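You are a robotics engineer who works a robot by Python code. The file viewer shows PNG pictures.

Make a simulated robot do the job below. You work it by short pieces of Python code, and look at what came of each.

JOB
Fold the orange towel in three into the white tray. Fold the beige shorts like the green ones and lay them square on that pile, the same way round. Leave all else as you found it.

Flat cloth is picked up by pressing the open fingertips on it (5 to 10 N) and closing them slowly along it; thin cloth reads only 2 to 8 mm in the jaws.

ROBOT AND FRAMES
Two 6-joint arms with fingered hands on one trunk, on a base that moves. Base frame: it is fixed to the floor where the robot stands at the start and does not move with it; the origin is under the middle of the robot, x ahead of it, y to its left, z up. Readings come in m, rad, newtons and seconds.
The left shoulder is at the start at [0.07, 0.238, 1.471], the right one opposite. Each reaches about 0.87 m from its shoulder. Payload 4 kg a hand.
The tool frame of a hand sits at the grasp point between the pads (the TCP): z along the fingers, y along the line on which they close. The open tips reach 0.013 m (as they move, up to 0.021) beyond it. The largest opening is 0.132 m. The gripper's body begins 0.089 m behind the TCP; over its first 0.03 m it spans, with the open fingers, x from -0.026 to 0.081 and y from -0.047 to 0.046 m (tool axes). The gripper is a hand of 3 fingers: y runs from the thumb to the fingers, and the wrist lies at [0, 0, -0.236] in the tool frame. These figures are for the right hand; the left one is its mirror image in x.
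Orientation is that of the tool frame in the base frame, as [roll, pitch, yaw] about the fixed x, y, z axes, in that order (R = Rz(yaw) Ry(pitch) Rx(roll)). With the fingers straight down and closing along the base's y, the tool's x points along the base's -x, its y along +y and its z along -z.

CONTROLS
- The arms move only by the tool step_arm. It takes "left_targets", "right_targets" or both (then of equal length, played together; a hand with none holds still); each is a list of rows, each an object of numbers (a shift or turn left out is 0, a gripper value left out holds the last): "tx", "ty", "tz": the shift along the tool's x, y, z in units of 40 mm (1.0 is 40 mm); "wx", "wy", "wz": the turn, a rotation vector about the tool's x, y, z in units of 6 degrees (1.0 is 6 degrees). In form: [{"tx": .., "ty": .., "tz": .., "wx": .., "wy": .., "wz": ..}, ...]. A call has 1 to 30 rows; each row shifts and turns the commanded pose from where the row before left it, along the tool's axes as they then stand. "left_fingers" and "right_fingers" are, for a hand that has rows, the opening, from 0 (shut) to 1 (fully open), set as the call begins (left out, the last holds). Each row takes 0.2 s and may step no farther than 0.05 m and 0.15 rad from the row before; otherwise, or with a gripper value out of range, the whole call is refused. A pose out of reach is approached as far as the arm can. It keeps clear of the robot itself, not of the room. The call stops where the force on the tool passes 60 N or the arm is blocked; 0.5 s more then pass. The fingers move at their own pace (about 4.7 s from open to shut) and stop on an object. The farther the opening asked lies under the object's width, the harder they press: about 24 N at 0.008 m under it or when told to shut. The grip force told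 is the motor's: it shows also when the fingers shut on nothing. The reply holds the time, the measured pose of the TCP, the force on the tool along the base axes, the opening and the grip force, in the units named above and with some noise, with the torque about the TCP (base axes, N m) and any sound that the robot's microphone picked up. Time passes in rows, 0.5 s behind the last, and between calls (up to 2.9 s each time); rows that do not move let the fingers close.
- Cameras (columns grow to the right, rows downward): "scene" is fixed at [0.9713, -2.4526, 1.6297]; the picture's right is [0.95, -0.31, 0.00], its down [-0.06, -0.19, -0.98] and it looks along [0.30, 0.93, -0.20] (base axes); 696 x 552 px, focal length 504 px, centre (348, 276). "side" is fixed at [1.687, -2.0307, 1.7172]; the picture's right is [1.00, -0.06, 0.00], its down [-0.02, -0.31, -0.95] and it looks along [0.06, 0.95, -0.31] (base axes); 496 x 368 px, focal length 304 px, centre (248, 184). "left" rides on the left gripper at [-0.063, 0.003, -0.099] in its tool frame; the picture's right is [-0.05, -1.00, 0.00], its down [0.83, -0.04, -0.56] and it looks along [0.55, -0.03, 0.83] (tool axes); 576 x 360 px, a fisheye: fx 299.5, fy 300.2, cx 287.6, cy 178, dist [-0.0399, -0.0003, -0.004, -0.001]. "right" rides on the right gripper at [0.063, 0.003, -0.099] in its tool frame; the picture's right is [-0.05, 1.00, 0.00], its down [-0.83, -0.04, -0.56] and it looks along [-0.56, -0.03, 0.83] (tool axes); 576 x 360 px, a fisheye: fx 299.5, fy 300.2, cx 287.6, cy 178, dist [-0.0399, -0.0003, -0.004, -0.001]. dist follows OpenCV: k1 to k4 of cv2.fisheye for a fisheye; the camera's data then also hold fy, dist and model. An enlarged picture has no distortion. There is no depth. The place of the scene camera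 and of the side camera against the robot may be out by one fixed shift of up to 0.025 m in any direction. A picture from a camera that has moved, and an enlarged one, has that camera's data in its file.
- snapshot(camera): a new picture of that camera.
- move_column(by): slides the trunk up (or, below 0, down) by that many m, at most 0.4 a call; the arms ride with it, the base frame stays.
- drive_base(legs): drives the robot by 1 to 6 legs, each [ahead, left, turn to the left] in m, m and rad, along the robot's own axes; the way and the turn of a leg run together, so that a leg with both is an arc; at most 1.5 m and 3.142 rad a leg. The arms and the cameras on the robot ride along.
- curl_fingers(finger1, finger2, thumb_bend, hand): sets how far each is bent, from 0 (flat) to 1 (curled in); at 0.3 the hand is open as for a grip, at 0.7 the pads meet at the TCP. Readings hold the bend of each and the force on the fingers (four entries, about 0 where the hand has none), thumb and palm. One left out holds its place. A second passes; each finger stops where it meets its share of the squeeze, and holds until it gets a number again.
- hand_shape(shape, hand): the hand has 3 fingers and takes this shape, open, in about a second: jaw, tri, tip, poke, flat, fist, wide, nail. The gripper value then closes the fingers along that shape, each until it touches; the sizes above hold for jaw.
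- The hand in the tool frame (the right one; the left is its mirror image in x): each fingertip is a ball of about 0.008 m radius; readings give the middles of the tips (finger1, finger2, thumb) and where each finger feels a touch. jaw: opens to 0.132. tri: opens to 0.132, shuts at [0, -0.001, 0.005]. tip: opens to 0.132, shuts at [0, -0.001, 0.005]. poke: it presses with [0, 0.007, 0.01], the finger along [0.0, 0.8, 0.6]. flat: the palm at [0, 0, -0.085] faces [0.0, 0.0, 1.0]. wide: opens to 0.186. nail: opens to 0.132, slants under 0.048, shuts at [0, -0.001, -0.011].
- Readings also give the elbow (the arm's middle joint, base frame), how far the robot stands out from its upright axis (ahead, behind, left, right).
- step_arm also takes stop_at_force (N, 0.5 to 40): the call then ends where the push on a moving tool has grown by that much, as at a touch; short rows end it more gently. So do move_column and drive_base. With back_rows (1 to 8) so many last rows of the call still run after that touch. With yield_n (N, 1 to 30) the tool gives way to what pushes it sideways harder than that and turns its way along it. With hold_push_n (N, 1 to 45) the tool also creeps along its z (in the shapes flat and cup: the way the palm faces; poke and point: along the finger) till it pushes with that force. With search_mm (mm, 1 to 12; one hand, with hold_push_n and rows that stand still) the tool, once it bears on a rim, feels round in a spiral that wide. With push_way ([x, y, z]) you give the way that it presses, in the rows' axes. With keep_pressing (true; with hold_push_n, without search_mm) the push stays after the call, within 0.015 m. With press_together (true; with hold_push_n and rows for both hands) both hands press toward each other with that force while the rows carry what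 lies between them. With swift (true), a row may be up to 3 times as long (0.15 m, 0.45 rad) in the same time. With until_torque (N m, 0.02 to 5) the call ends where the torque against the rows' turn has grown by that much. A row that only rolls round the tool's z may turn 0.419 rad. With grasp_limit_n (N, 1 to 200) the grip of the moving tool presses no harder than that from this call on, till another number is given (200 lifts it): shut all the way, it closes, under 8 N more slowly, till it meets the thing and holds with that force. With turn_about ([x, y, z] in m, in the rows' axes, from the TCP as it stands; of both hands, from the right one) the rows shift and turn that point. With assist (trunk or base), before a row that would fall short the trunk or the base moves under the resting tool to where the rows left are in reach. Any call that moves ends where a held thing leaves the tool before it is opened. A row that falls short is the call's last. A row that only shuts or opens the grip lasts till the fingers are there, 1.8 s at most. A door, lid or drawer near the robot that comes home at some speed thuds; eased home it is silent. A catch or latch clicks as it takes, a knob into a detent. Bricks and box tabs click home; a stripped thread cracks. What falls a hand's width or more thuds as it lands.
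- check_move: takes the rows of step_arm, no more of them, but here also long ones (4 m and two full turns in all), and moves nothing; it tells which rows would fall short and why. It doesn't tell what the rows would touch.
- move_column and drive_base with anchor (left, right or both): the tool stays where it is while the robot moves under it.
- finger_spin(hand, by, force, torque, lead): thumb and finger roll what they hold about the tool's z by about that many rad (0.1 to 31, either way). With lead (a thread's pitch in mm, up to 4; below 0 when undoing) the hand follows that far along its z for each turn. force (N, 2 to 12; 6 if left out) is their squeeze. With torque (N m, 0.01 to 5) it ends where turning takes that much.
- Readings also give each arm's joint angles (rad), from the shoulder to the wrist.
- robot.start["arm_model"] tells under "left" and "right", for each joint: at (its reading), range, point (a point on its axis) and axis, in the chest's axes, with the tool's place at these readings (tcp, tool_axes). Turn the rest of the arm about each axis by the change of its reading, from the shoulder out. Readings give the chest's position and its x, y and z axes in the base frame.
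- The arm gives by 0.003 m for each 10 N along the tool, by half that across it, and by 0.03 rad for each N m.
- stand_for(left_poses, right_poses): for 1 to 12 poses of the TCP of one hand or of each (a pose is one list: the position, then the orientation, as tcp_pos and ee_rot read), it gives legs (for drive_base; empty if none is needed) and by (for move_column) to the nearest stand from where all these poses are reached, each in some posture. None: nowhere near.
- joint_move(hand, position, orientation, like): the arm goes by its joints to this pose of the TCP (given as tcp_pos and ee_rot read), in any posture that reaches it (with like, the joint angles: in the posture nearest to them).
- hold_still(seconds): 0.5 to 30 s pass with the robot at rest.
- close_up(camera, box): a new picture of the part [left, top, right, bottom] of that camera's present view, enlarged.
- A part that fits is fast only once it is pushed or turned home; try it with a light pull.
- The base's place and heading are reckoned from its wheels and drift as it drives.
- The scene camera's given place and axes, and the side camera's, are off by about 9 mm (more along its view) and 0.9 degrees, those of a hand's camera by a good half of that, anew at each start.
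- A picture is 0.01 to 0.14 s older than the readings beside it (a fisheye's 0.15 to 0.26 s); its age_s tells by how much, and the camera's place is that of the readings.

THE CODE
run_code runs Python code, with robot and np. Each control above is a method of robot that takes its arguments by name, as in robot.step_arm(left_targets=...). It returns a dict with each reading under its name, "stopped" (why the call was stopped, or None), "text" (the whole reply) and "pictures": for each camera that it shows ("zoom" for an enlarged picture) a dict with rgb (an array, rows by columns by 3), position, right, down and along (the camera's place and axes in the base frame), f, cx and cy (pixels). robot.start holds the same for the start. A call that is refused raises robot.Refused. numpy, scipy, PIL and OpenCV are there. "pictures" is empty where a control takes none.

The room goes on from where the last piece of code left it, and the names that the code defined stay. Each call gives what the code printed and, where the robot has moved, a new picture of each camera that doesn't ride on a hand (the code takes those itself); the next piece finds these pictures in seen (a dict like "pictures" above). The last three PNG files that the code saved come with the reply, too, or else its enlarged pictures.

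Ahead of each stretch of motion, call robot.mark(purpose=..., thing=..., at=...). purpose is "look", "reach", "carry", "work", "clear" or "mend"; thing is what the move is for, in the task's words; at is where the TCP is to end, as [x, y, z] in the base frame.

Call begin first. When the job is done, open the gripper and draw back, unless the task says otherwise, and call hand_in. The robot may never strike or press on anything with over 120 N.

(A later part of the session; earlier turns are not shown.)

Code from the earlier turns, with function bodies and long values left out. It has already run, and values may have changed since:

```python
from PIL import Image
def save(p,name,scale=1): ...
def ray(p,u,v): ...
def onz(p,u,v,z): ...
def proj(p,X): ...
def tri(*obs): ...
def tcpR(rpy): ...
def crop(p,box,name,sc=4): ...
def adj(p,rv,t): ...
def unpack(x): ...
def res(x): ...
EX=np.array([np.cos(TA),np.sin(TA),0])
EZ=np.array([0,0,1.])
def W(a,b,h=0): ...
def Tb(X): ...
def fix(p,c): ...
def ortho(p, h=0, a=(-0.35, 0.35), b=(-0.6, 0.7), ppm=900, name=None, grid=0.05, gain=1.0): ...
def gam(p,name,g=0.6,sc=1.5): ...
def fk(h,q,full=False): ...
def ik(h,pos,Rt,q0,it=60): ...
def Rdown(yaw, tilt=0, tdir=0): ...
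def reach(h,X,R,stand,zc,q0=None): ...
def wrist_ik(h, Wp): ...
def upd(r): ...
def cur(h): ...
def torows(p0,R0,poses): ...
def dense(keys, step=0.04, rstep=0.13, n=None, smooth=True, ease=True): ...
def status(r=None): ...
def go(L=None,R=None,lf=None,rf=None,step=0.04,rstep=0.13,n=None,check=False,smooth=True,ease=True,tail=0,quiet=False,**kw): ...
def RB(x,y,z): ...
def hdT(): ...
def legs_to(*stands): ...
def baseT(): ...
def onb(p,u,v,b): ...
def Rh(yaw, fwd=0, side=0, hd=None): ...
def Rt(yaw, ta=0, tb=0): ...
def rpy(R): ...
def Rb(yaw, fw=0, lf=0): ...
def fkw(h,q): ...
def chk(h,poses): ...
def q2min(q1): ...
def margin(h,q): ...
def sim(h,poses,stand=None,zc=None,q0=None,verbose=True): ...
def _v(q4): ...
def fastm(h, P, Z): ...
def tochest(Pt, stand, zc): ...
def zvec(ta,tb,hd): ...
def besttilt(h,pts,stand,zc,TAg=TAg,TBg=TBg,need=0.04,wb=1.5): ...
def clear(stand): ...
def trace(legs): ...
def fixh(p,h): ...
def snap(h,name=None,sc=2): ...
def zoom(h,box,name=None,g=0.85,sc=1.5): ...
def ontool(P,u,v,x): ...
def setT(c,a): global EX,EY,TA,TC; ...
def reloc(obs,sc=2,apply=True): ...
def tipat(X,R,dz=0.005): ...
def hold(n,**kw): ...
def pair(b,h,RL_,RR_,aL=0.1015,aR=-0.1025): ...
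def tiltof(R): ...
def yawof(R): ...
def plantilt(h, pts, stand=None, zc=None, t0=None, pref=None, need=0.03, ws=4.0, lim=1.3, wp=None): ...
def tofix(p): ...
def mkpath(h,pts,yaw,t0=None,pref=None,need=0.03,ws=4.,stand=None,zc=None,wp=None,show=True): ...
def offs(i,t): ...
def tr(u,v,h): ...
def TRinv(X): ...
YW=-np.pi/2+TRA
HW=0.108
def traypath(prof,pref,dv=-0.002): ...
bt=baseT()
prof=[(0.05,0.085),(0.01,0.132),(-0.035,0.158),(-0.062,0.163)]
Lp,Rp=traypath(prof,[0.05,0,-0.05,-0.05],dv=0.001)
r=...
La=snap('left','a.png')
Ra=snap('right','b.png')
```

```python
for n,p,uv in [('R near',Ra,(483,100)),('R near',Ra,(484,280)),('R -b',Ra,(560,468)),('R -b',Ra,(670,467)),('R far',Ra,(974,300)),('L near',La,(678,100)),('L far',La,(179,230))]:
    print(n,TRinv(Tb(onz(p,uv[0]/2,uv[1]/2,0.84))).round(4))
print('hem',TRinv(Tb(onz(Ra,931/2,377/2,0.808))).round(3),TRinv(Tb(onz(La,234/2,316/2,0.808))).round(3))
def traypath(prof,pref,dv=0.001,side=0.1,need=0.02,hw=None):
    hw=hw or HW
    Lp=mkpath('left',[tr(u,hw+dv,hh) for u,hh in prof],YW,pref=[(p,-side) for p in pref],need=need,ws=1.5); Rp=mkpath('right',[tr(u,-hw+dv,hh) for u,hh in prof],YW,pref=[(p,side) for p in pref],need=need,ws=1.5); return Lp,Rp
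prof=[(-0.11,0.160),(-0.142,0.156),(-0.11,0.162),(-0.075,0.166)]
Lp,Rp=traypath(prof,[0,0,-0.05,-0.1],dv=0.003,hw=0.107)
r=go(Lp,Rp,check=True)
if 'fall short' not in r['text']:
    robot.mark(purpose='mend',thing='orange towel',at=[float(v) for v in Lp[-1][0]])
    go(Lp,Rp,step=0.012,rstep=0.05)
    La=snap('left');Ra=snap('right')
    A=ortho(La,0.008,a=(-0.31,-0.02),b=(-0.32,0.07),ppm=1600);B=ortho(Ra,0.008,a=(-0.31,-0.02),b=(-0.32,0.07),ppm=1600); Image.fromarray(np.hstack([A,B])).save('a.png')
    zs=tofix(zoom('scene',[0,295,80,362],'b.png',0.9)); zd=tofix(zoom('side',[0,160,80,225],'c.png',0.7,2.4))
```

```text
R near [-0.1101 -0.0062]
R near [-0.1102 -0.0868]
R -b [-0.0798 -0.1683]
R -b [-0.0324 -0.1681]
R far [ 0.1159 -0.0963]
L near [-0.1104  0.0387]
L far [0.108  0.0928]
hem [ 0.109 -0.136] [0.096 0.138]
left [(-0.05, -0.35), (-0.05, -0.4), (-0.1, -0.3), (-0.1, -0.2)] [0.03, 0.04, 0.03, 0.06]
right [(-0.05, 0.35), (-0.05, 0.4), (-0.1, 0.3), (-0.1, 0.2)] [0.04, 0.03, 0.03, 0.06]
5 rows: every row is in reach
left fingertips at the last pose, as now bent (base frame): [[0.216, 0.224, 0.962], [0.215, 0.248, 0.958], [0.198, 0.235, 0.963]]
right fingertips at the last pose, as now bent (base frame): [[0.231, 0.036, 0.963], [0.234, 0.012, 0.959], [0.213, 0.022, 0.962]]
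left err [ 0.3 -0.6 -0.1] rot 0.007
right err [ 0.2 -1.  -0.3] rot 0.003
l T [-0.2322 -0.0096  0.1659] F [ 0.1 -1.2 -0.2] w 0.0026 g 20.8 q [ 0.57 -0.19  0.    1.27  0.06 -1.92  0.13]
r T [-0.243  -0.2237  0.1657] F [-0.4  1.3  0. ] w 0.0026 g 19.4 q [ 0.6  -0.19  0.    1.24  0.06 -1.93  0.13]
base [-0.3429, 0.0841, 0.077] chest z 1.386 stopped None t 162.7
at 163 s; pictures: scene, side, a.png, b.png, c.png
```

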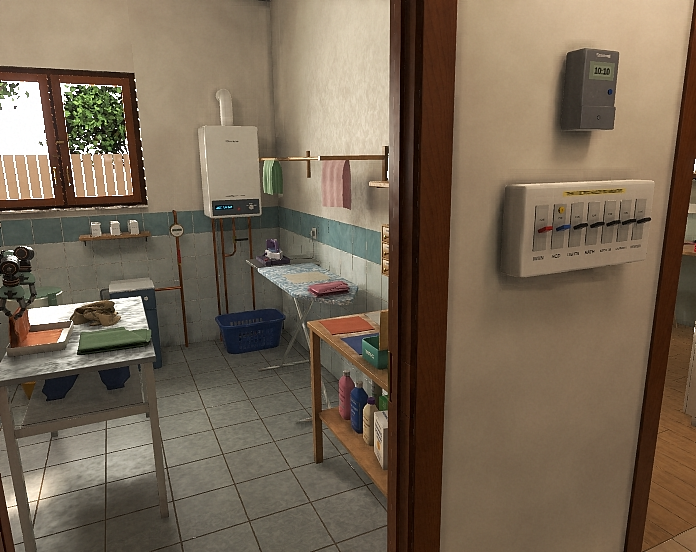

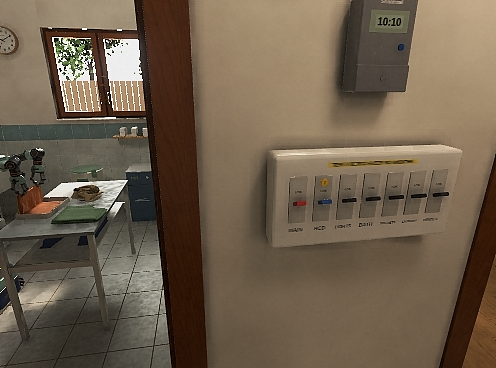

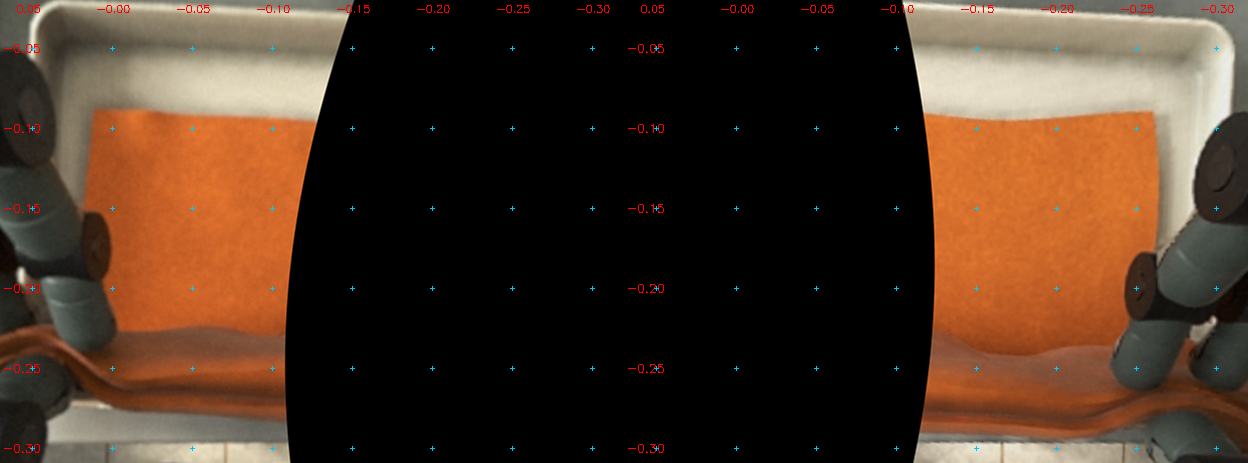

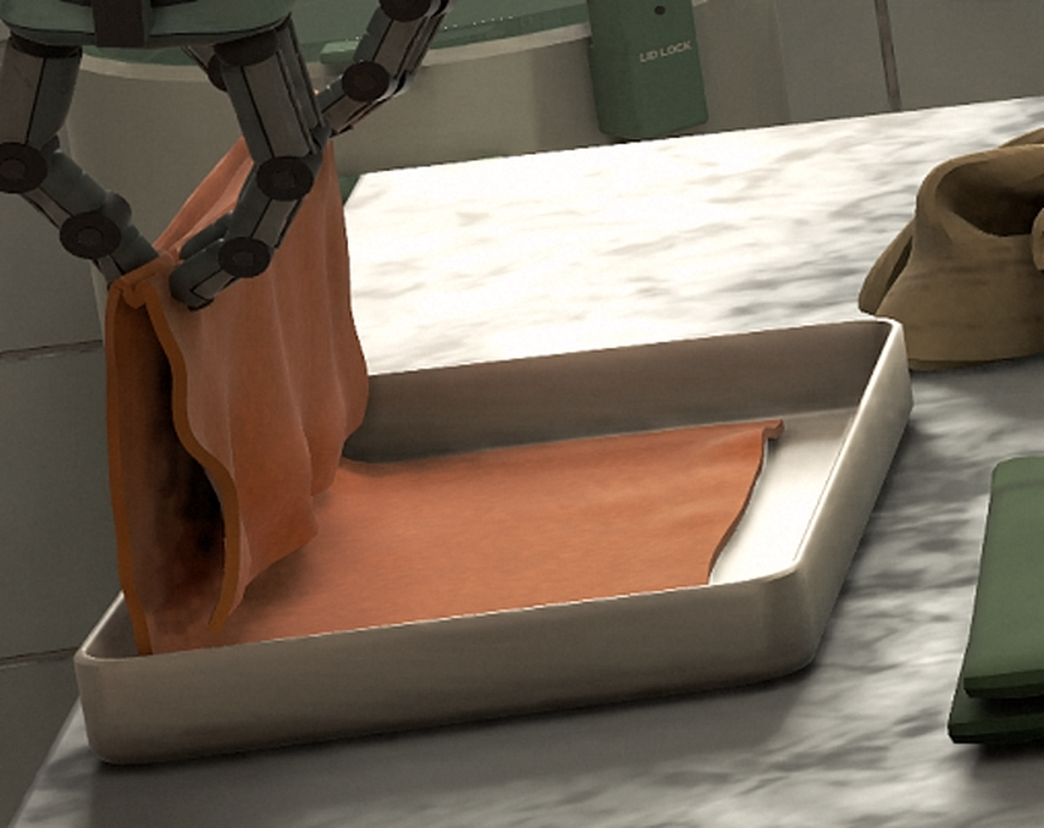

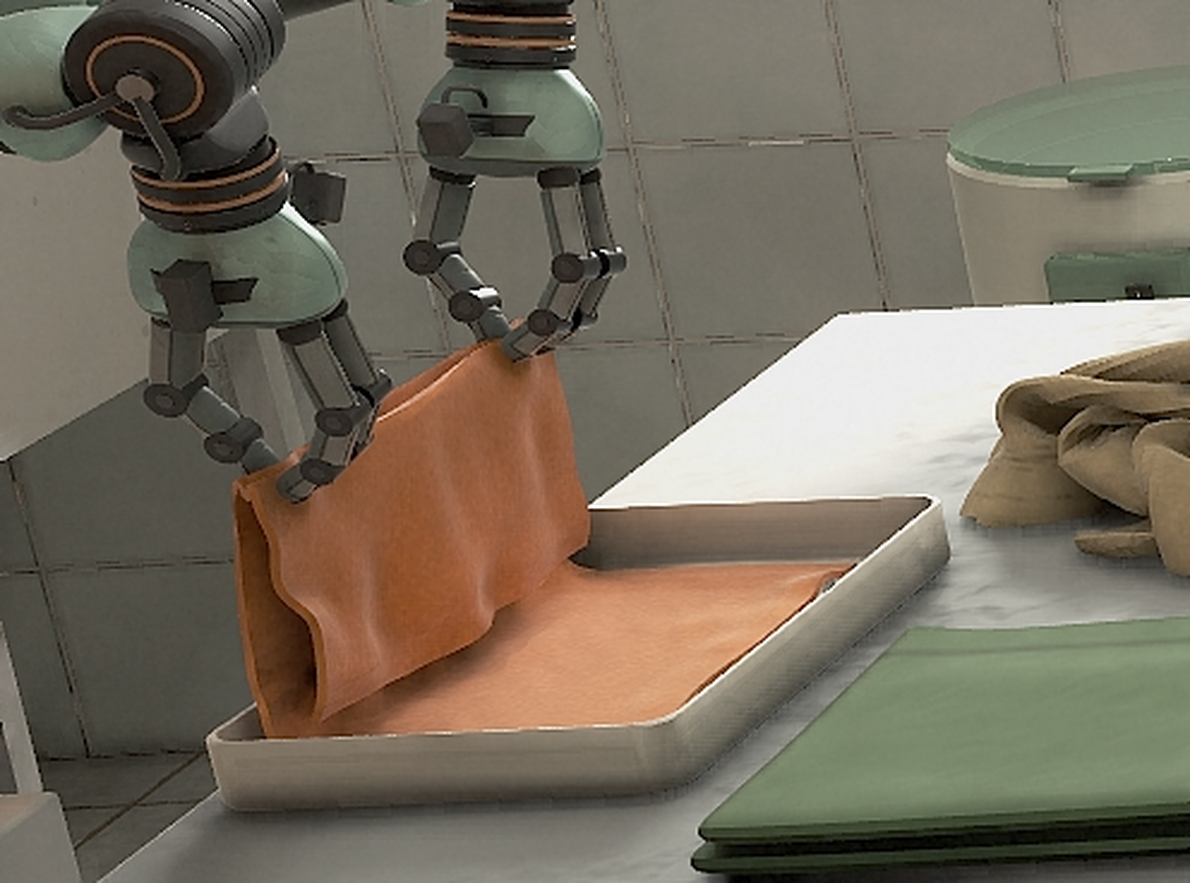

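```python
prof=[(-0.078,0.152),(-0.066,0.142),(-0.04,0.136),(-0.005,0.118),(0.025,0.089),(0.042,0.061),(0.047,0.040)]
Lp,Rp=traypath(prof,[-0.1,-0.1,-0.1,-0.1,-0.1,-0.1,-0.1],dv=0.003,hw=0.107)
r=go(Lp,Rp,check=True)
if 'fall short' not in r['text']:
    robot.mark(purpose='work',thing='orange towel',at=[float(v) for v in Lp[-1][0]])
    go(Lp,Rp,step=0.011,rstep=0.04)
    La=snap('left');Ra=snap('right')
    A=ortho(La,0.018,a=(-0.31,-0.02),b=(-0.32,0.07),ppm=1600);B=ortho(Ra,0.018,a=(-0.31,-0.02),b=(-0.32,0.07),ppm=1600); Image.fromarray(np.hstack([A,B])).save('a.png')
    zs=tofix(zoom('scene',[3,312,78,360],'b.png',0.9)); zd=tofix(zoom('side',[5,180,75,225],'c.png',0.8,2.4))
```

```text
left [(-0.1, -0.15), (-0.1, -0.1), (-0.05, -0.1), (0.0, -0.1), (0.15, -0.1), (0.3, -0.1), (0.4, -0.1)] [0.03, 0.04, 0.07, 0.07, 0.04, 0.03, 0.03]
right [(-0.1, 0.15), (-0.1, 0.15), (-0.05, 0.15), (0.0, 0.15), (0.15, 0.15), (0.35, 0.1), (0.45, 0.1)] [0.03, 0.06, 0.08, 0.05, 0.02, 0.05, 0.04]
7 rows: every row is in reach
left fingertips at the last pose, as now bent (base frame): [[0.339, 0.237, 0.84], [0.338, 0.261, 0.84], [0.323, 0.247, 0.833]]
right fingertips at the last pose, as now bent (base frame): [[0.354, 0.047, 0.841], [0.358, 0.023, 0.84], [0.339, 0.034, 0.832]]
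left err [0.3 0.7 0.6] rot 0.005
right err [-0.3  0.6  0.6] rot 0.004
l T [-0.1101 -0.0143  0.0406] F [-0.4 -1.5  1.6] w 0.0026 g 20.0 q [ 0.67 -0.19  0.    0.67 -0.14 -0.93  0.16]
r T [-0.1215 -0.2281  0.0406] F [-0.4  2.2  1.1] w 0.0023 g 20.4 q [ 0.62 -0.18  0.    0.73 -0.07 -0.9   0.09]
base [-0.3429, 0.0841, 0.077] chest z 1.3861 stopped None t 168.3
at 168 s; pictures: scene, side, a.png, b.png, c.png
```

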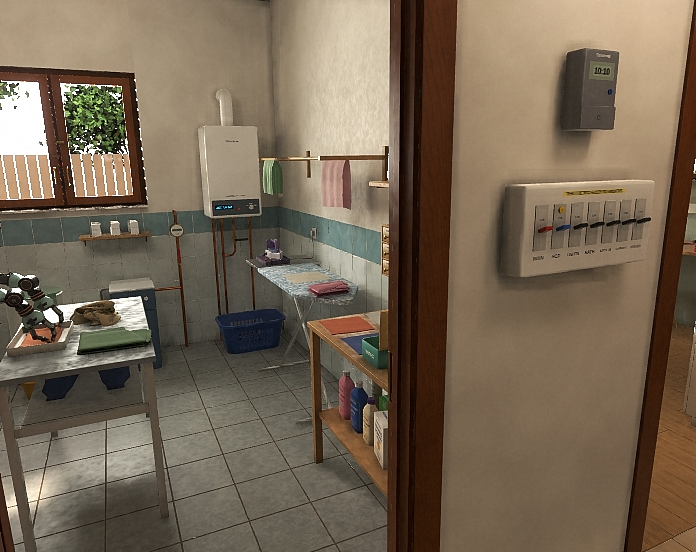

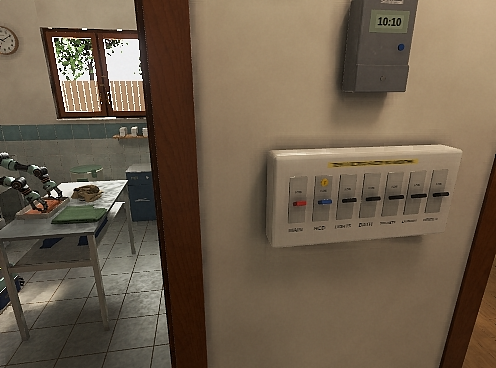

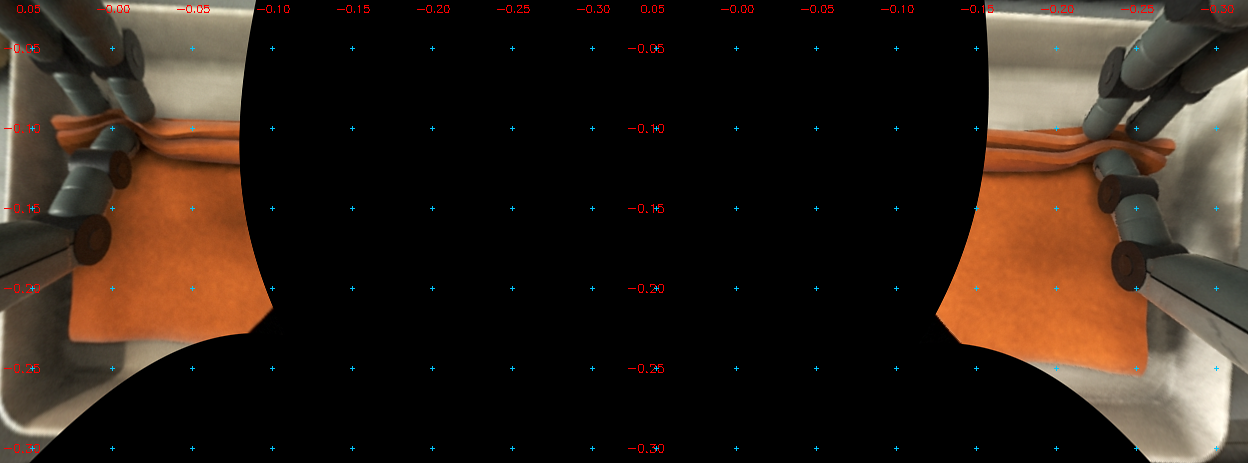

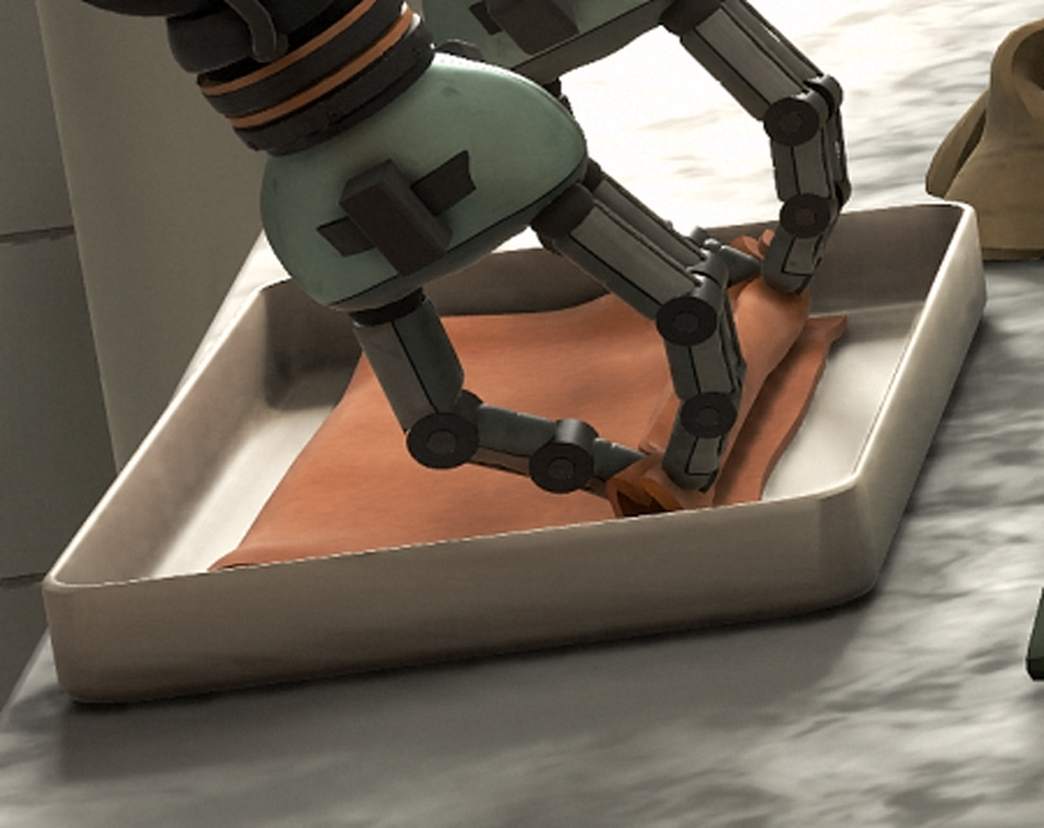

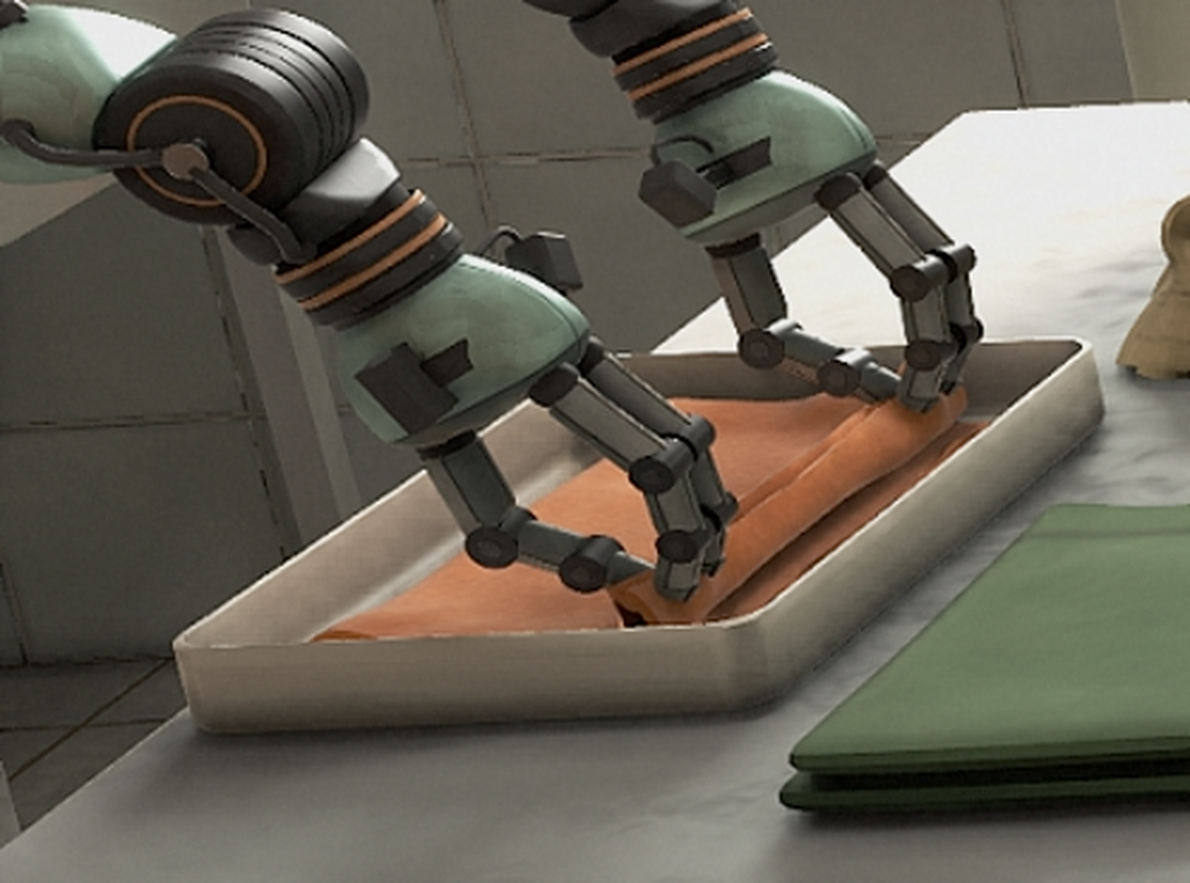

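```python
robot.mark(purpose='clear',thing='orange towel',at=[float(v) for v in W(*tr(-0.03,0.13,0.19))])
pl,Rl=cur('left');pr,Rr=cur('right')
d=0.011*EZ+0.008*EX
go([(pl+d,Rl)],[(pr+d,Rr)],n=5,ease=False,lf=0.33,rf=0.33,grasp_limit_n=200,quiet=True)
pl,Rl=cur('left');pr,Rr=cur('right')
Lp=[(pl+0.035*EZ,Rl),(W(*tr(0.0,0.13,0.19)),Rt(YW,0.1,-0.15))];Rp=[(pr+0.035*EZ,Rr),(W(*tr(0.0,-0.13,0.19)),Rt(YW,0.1,0.15))]
r=go(Lp,Rp,check=True)
if 'fall short' not in r['text']:
    go(Lp,Rp,step=0.03)
    La=snap('left');Ra=snap('right')
    A=ortho(La,0.018,a=(-0.31,-0.02),b=(-0.32,0.07),ppm=1600);B=ortho(Ra,0.018,a=(-0.31,-0.02),b=(-0.32,0.07),ppm=1600); Image.fromarray(np.hstack([A,B])).save('a.png')
    zs=tofix(zoom('scene',[3,312,78,360],'b.png',0.9)); zd=tofix(zoom('side',[5,180,75,225],'c.png',0.8,2.4))
```

```text
5 rows: every row is in reach
left fingertips at the last pose, as now bent (base frame): [[0.31, 0.253, 0.99], [0.308, 0.276, 0.986], [0.249, 0.259, 0.983]]
right fingertips at the last pose, as now bent (base frame): [[0.33, 0.019, 0.991], [0.333, -0.005, 0.987], [0.271, 0.002, 0.984]]
left err [-0.1 -0.4 -0.6] rot 0.009
right err [-0.2  0.1  0.9] rot 0.005
l T [-0.1567  0.0069  0.1894] F [ 0.  -0.1 -0.1] w 0.0426 g 0.1 q [ 0.68 -0.17  0.    1.18  0.   -1.74  0.11]
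r T [-0.1697 -0.2522  0.1909] F [0.  0.  0.2] w 0.0444 g 0.1 q [ 0.7  -0.14  0.    1.15  0.04 -1.75  0.09]
base [-0.3429, 0.0841, 0.077] chest z 1.386 stopped None t 172.3
at 172 s; pictures: scene, side, a.png, b.png, c.png
```

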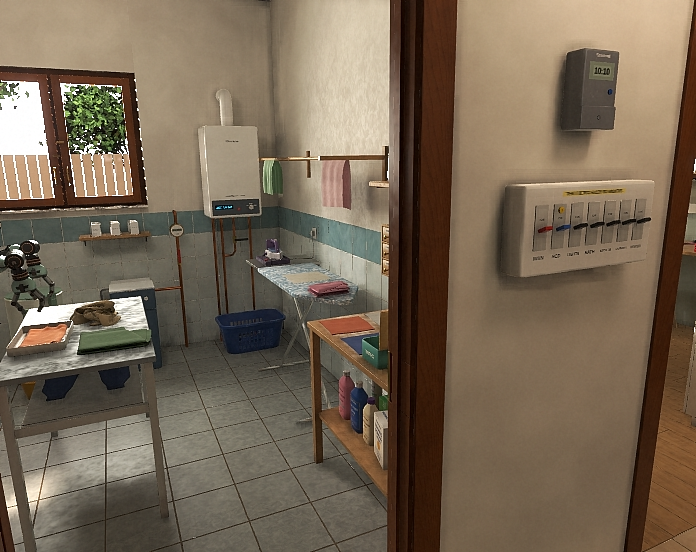

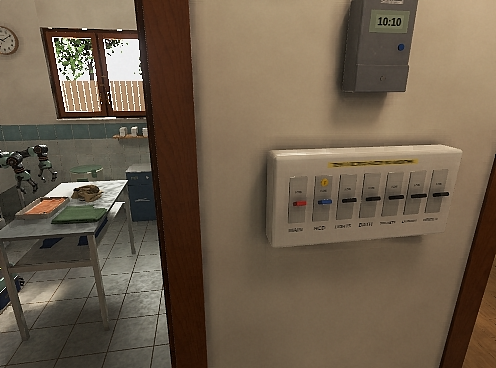

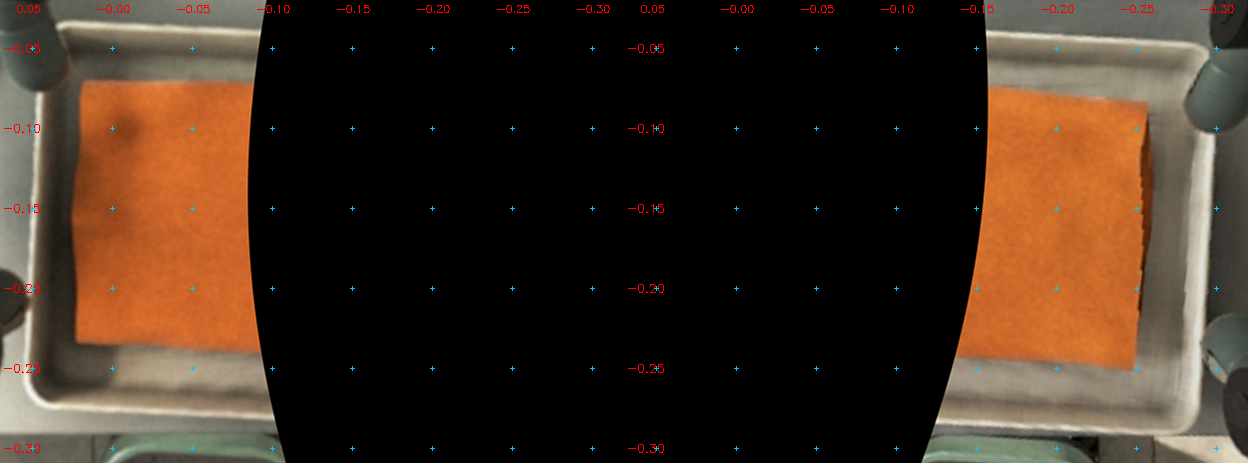

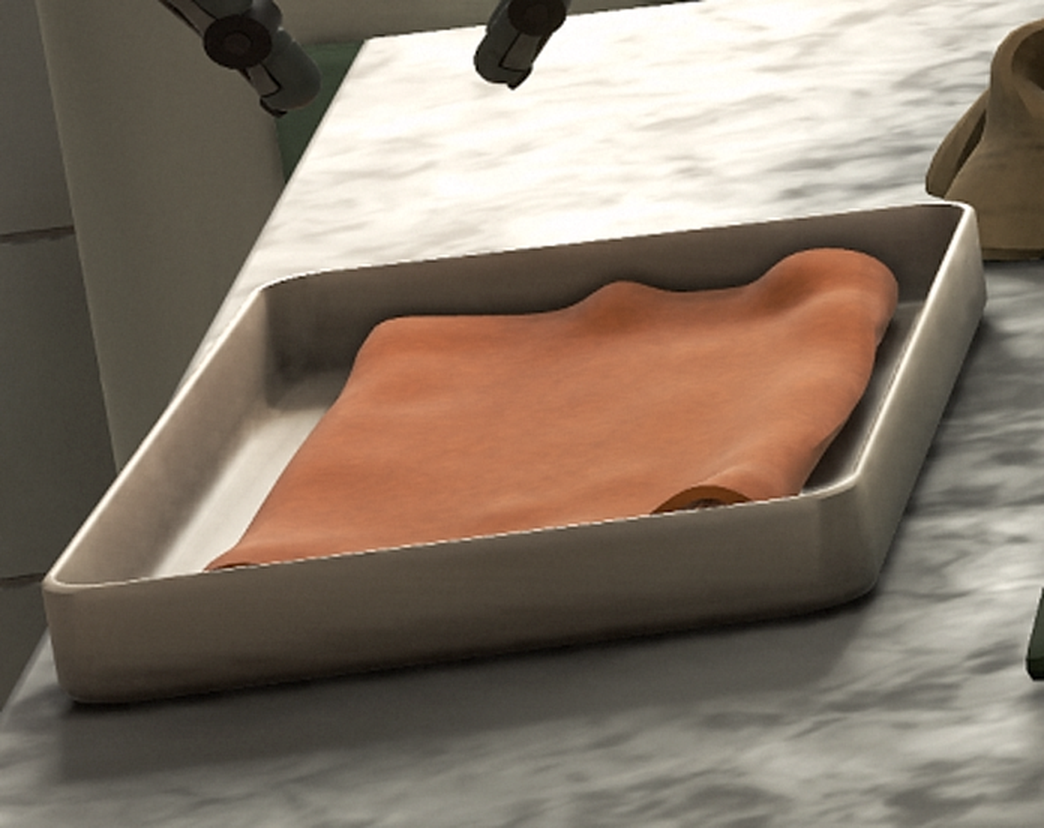

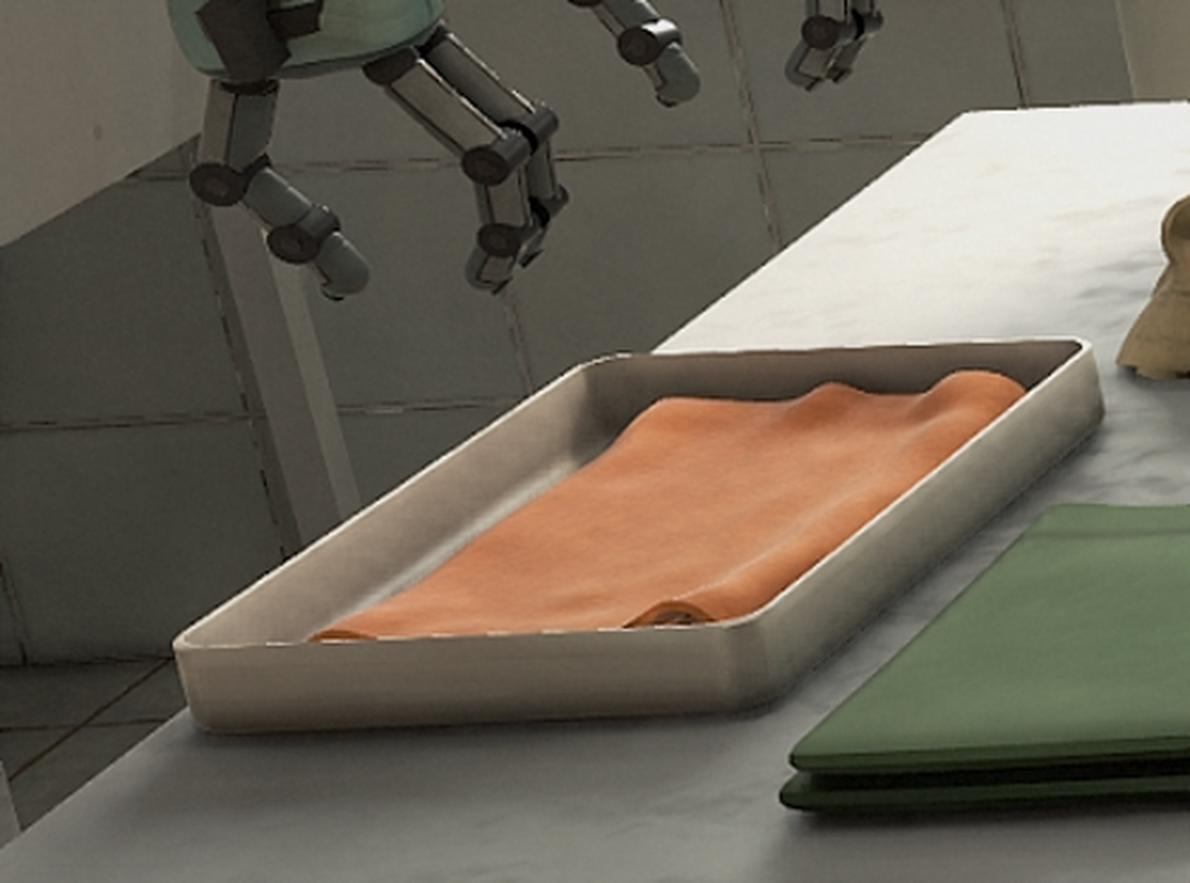

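```python
h1=zoom('left',[20,130,250,360],'a.png',0.9,1.8)
h2=tofix(zoom('scene',[66,292,126,334],'b.png',0.7,1.8))
h3=zoom('right',[380,0,576,260],'c.png',0.9,1.6)
```

```text
at 172 s; pictures: a.png, b.png, c.png
```

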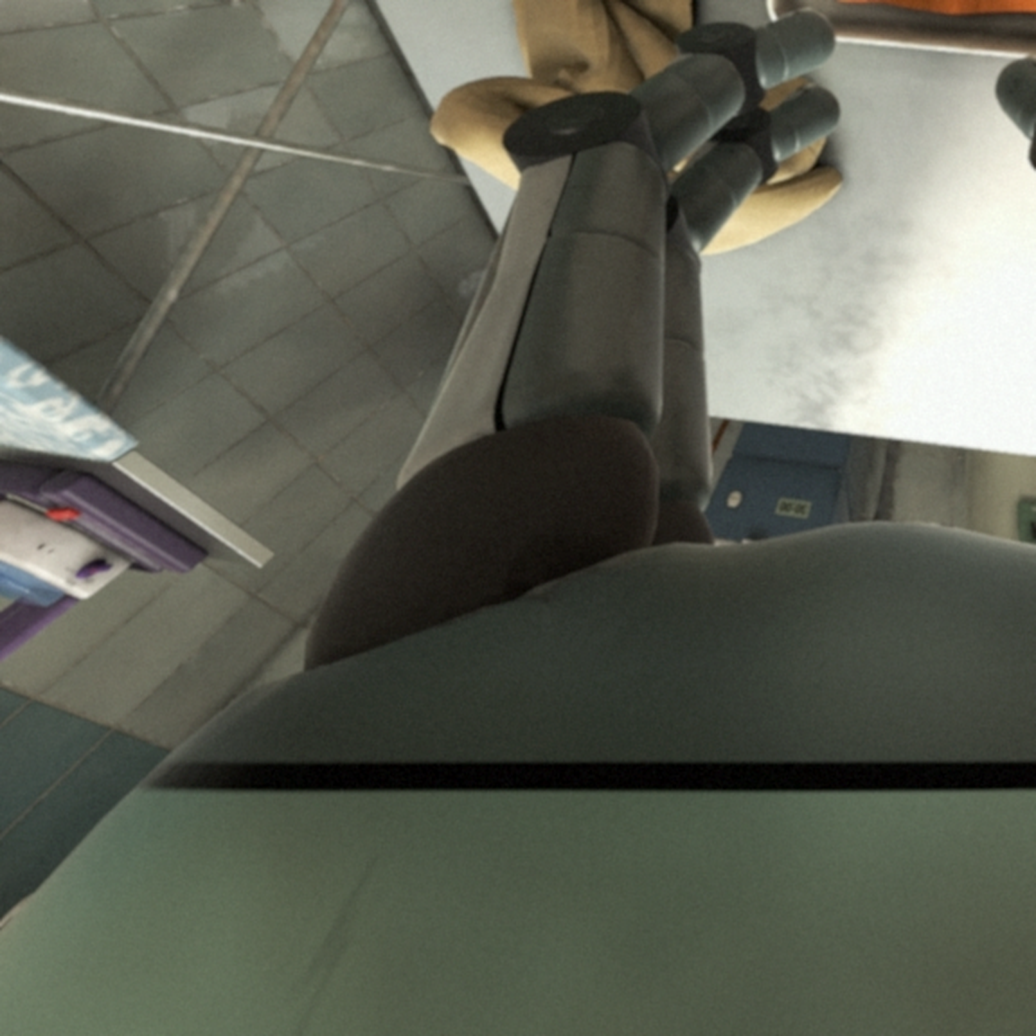

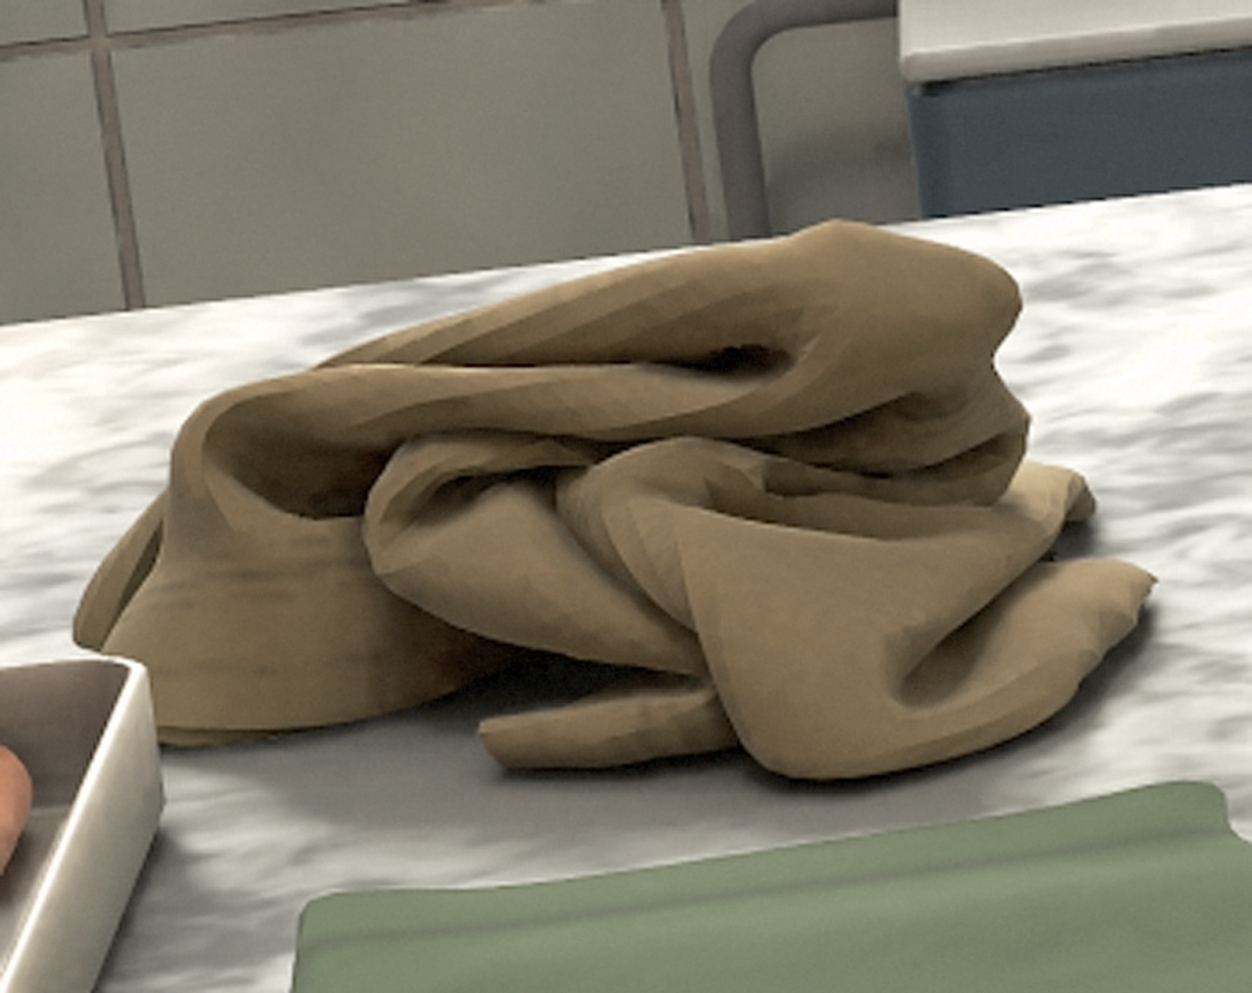

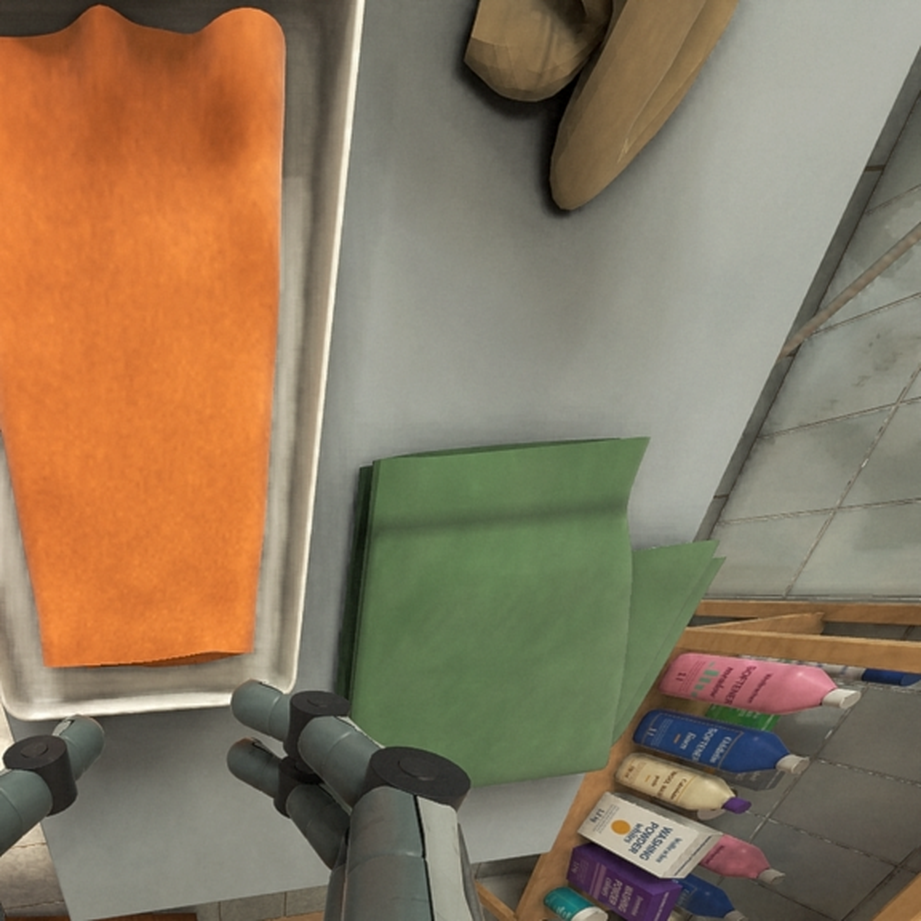

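```python
robot.mark(purpose='reach',thing='beige shorts',at=[float(v) for v in W(0.05,0.04,0.2)])
Lp=[(RB(0.60,0.15,1.0),Rb(-np.pi/2,0.05,-0.15))];Rp=[(RB(0.60,-0.15,1.0),Rb(-np.pi/2,0.05,0.15))]
go(Lp,Rp,lf=1.0,rf=1.0,n=6,quiet=True)
lg=legs_to((-0.56,-0.10,0)); trace(lg)
r=upd(robot.drive_base(legs=lg)); status(); print(baseT())
La=snap('left','a.png');Ra=snap('right','b.png')
h1=zoom('left',[150,20,430,300],'c.png',0.8,2)
```

```text
[ 0.237 -0.008  0.06 ] end [-0.56 -0.1   0.  ] min clear 0.166 19
l T [0.0404 0.0515 0.2003] F [-0.6 -0.2  0.3] w 0.1317 g 0.1 q [ 0.62 -0.13  0.    1.32  0.04 -1.89  0.08]
r T [ 0.0407 -0.2485  0.2003] F [0.  0.1 0.1] w 0.1311 g 0.0 q [ 0.62 -0.12  0.    1.34  0.05 -1.89  0.09]
base [-0.1065, 0.1017, 0.14] chest z 1.3859 stopped None t 176.4
[-0.5605 -0.1001  0.0033]
at 176 s; pictures: scene, side, a.png, b.png, c.png
```

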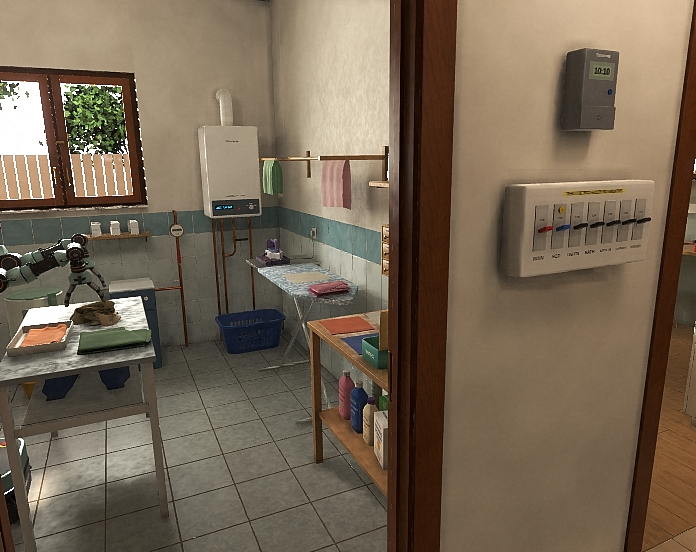

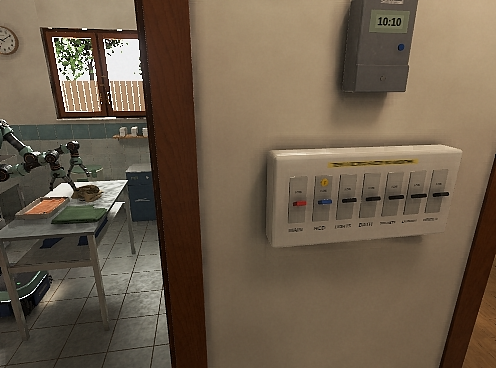

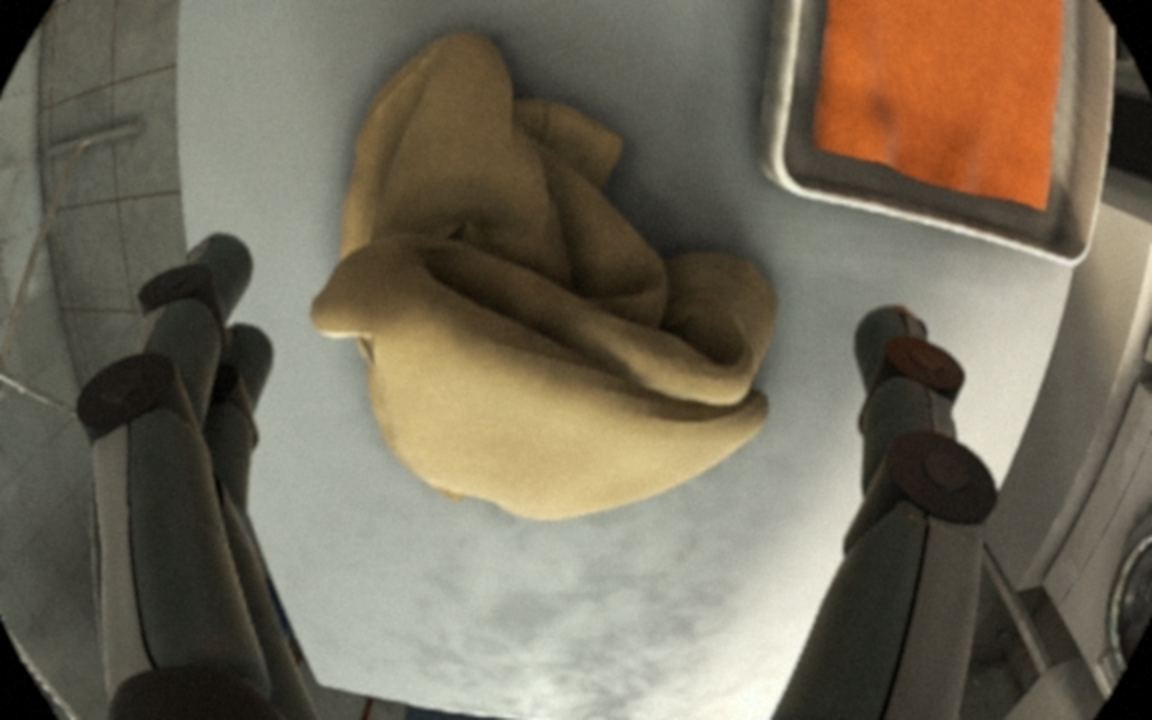

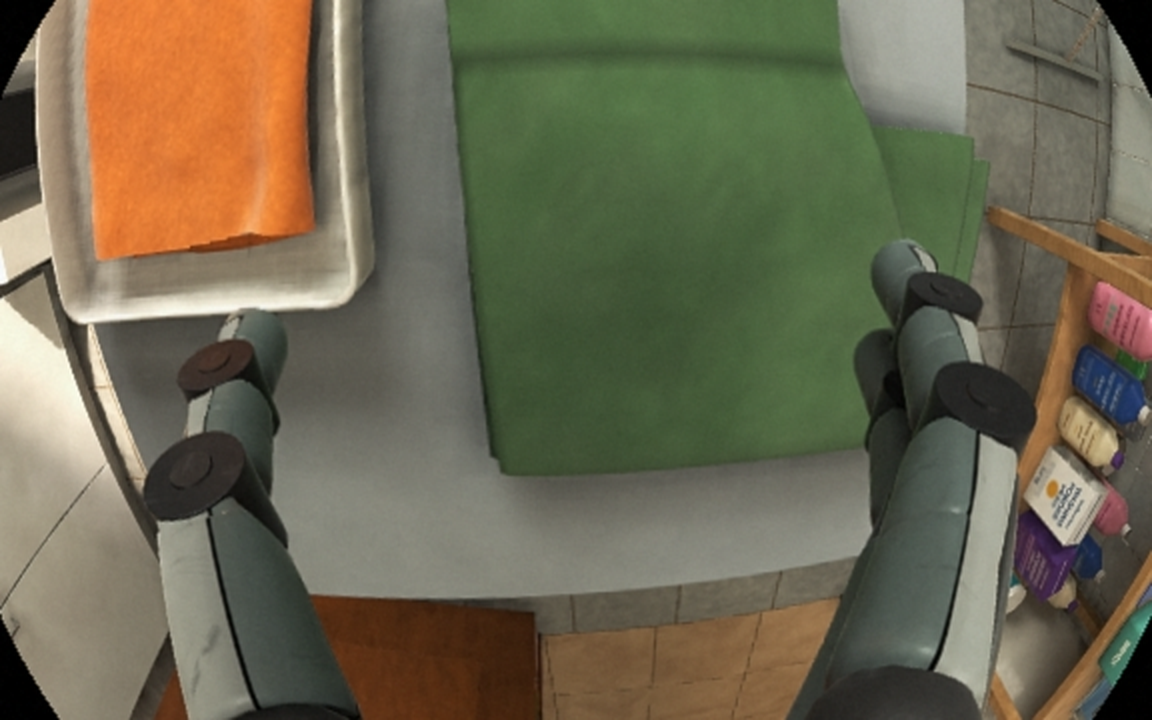

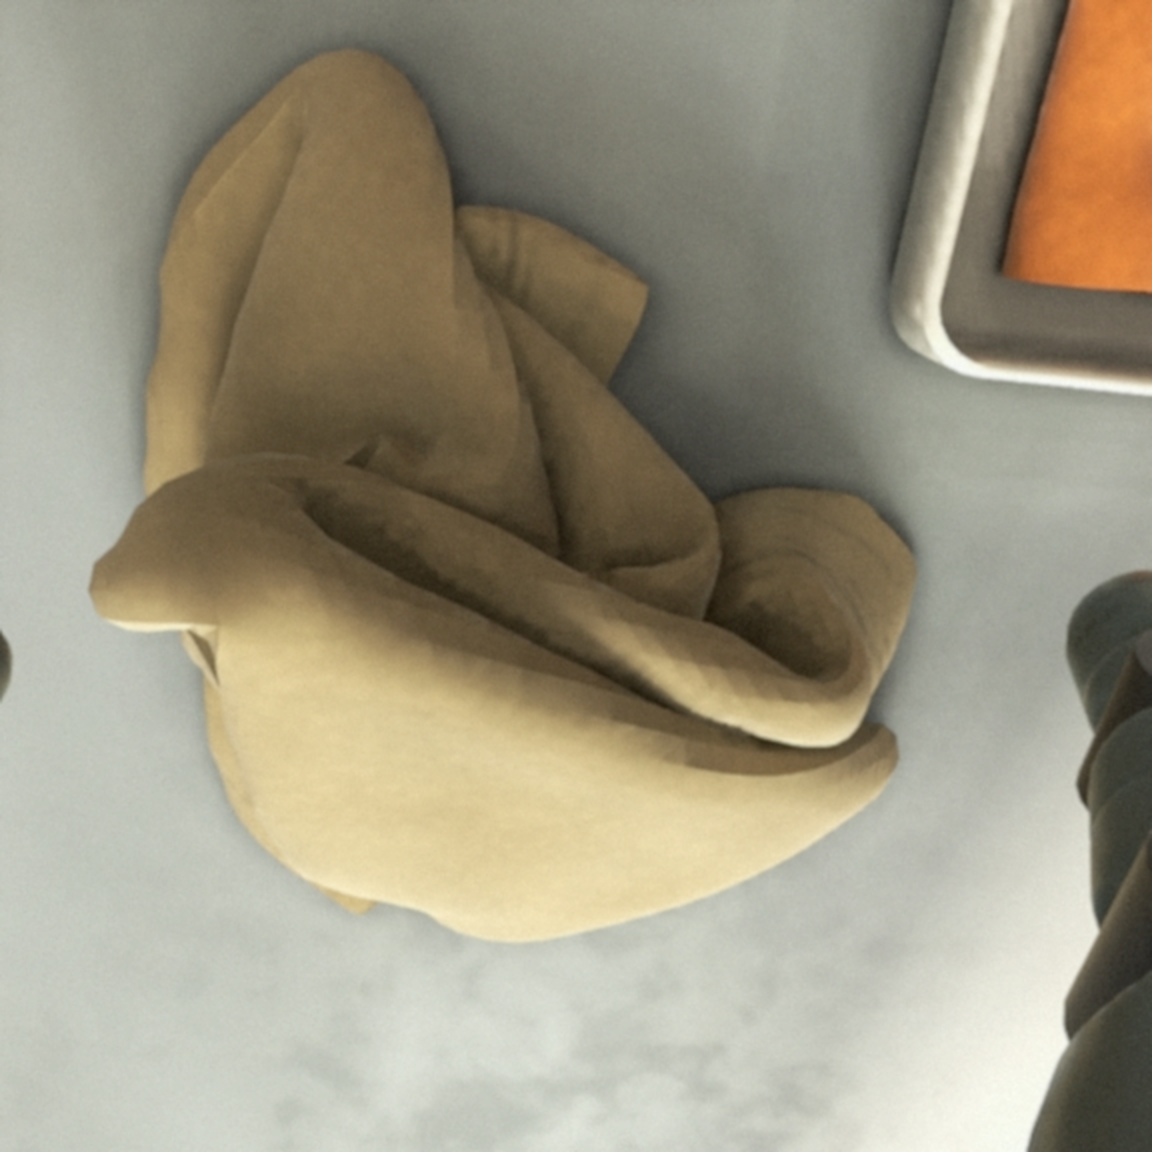

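```python
reloc([(La,178,100,'F'),(La,186,240,'F'),(La,320,684,'FL'),(La,600,718,'L'),(La,1050,340,'N'),(La,1000,480,'N'),(Ra,965,100,'F'),(Ra,968,300,'F'),(Ra,400,598,'R'),(Ra,700,584,'R'),(Ra,860,555,'R'),(Ra,98,335,'N'),(Ra,140,470,'N')])
g0=zoom('right',[200,0,576,200]); g1=zoom('right',[140,0,576,300])
GP=Ra
ortho(g1,0.03,a=(-0.06,0.35),b=(-0.48,-0.08),ppm=2000,name='a.png',gain=1.3)
w1=zoom('left',[245,35,325,115],'b.png',0.7,1.6); w2=zoom('left',[315,115,400,230],'c.png',0.7,1.6)
HL=h1
```

```text
shift [ 0.0007 -0.0053  0.0112] res mm [ -6.8  -4.7  -3.5   0.1  -8.1   6.    4.8   0.3  18.7   7.    0.5   0.5
  -1.6 -13.2]
at 176 s; pictures: a.png, b.png, c.png
```

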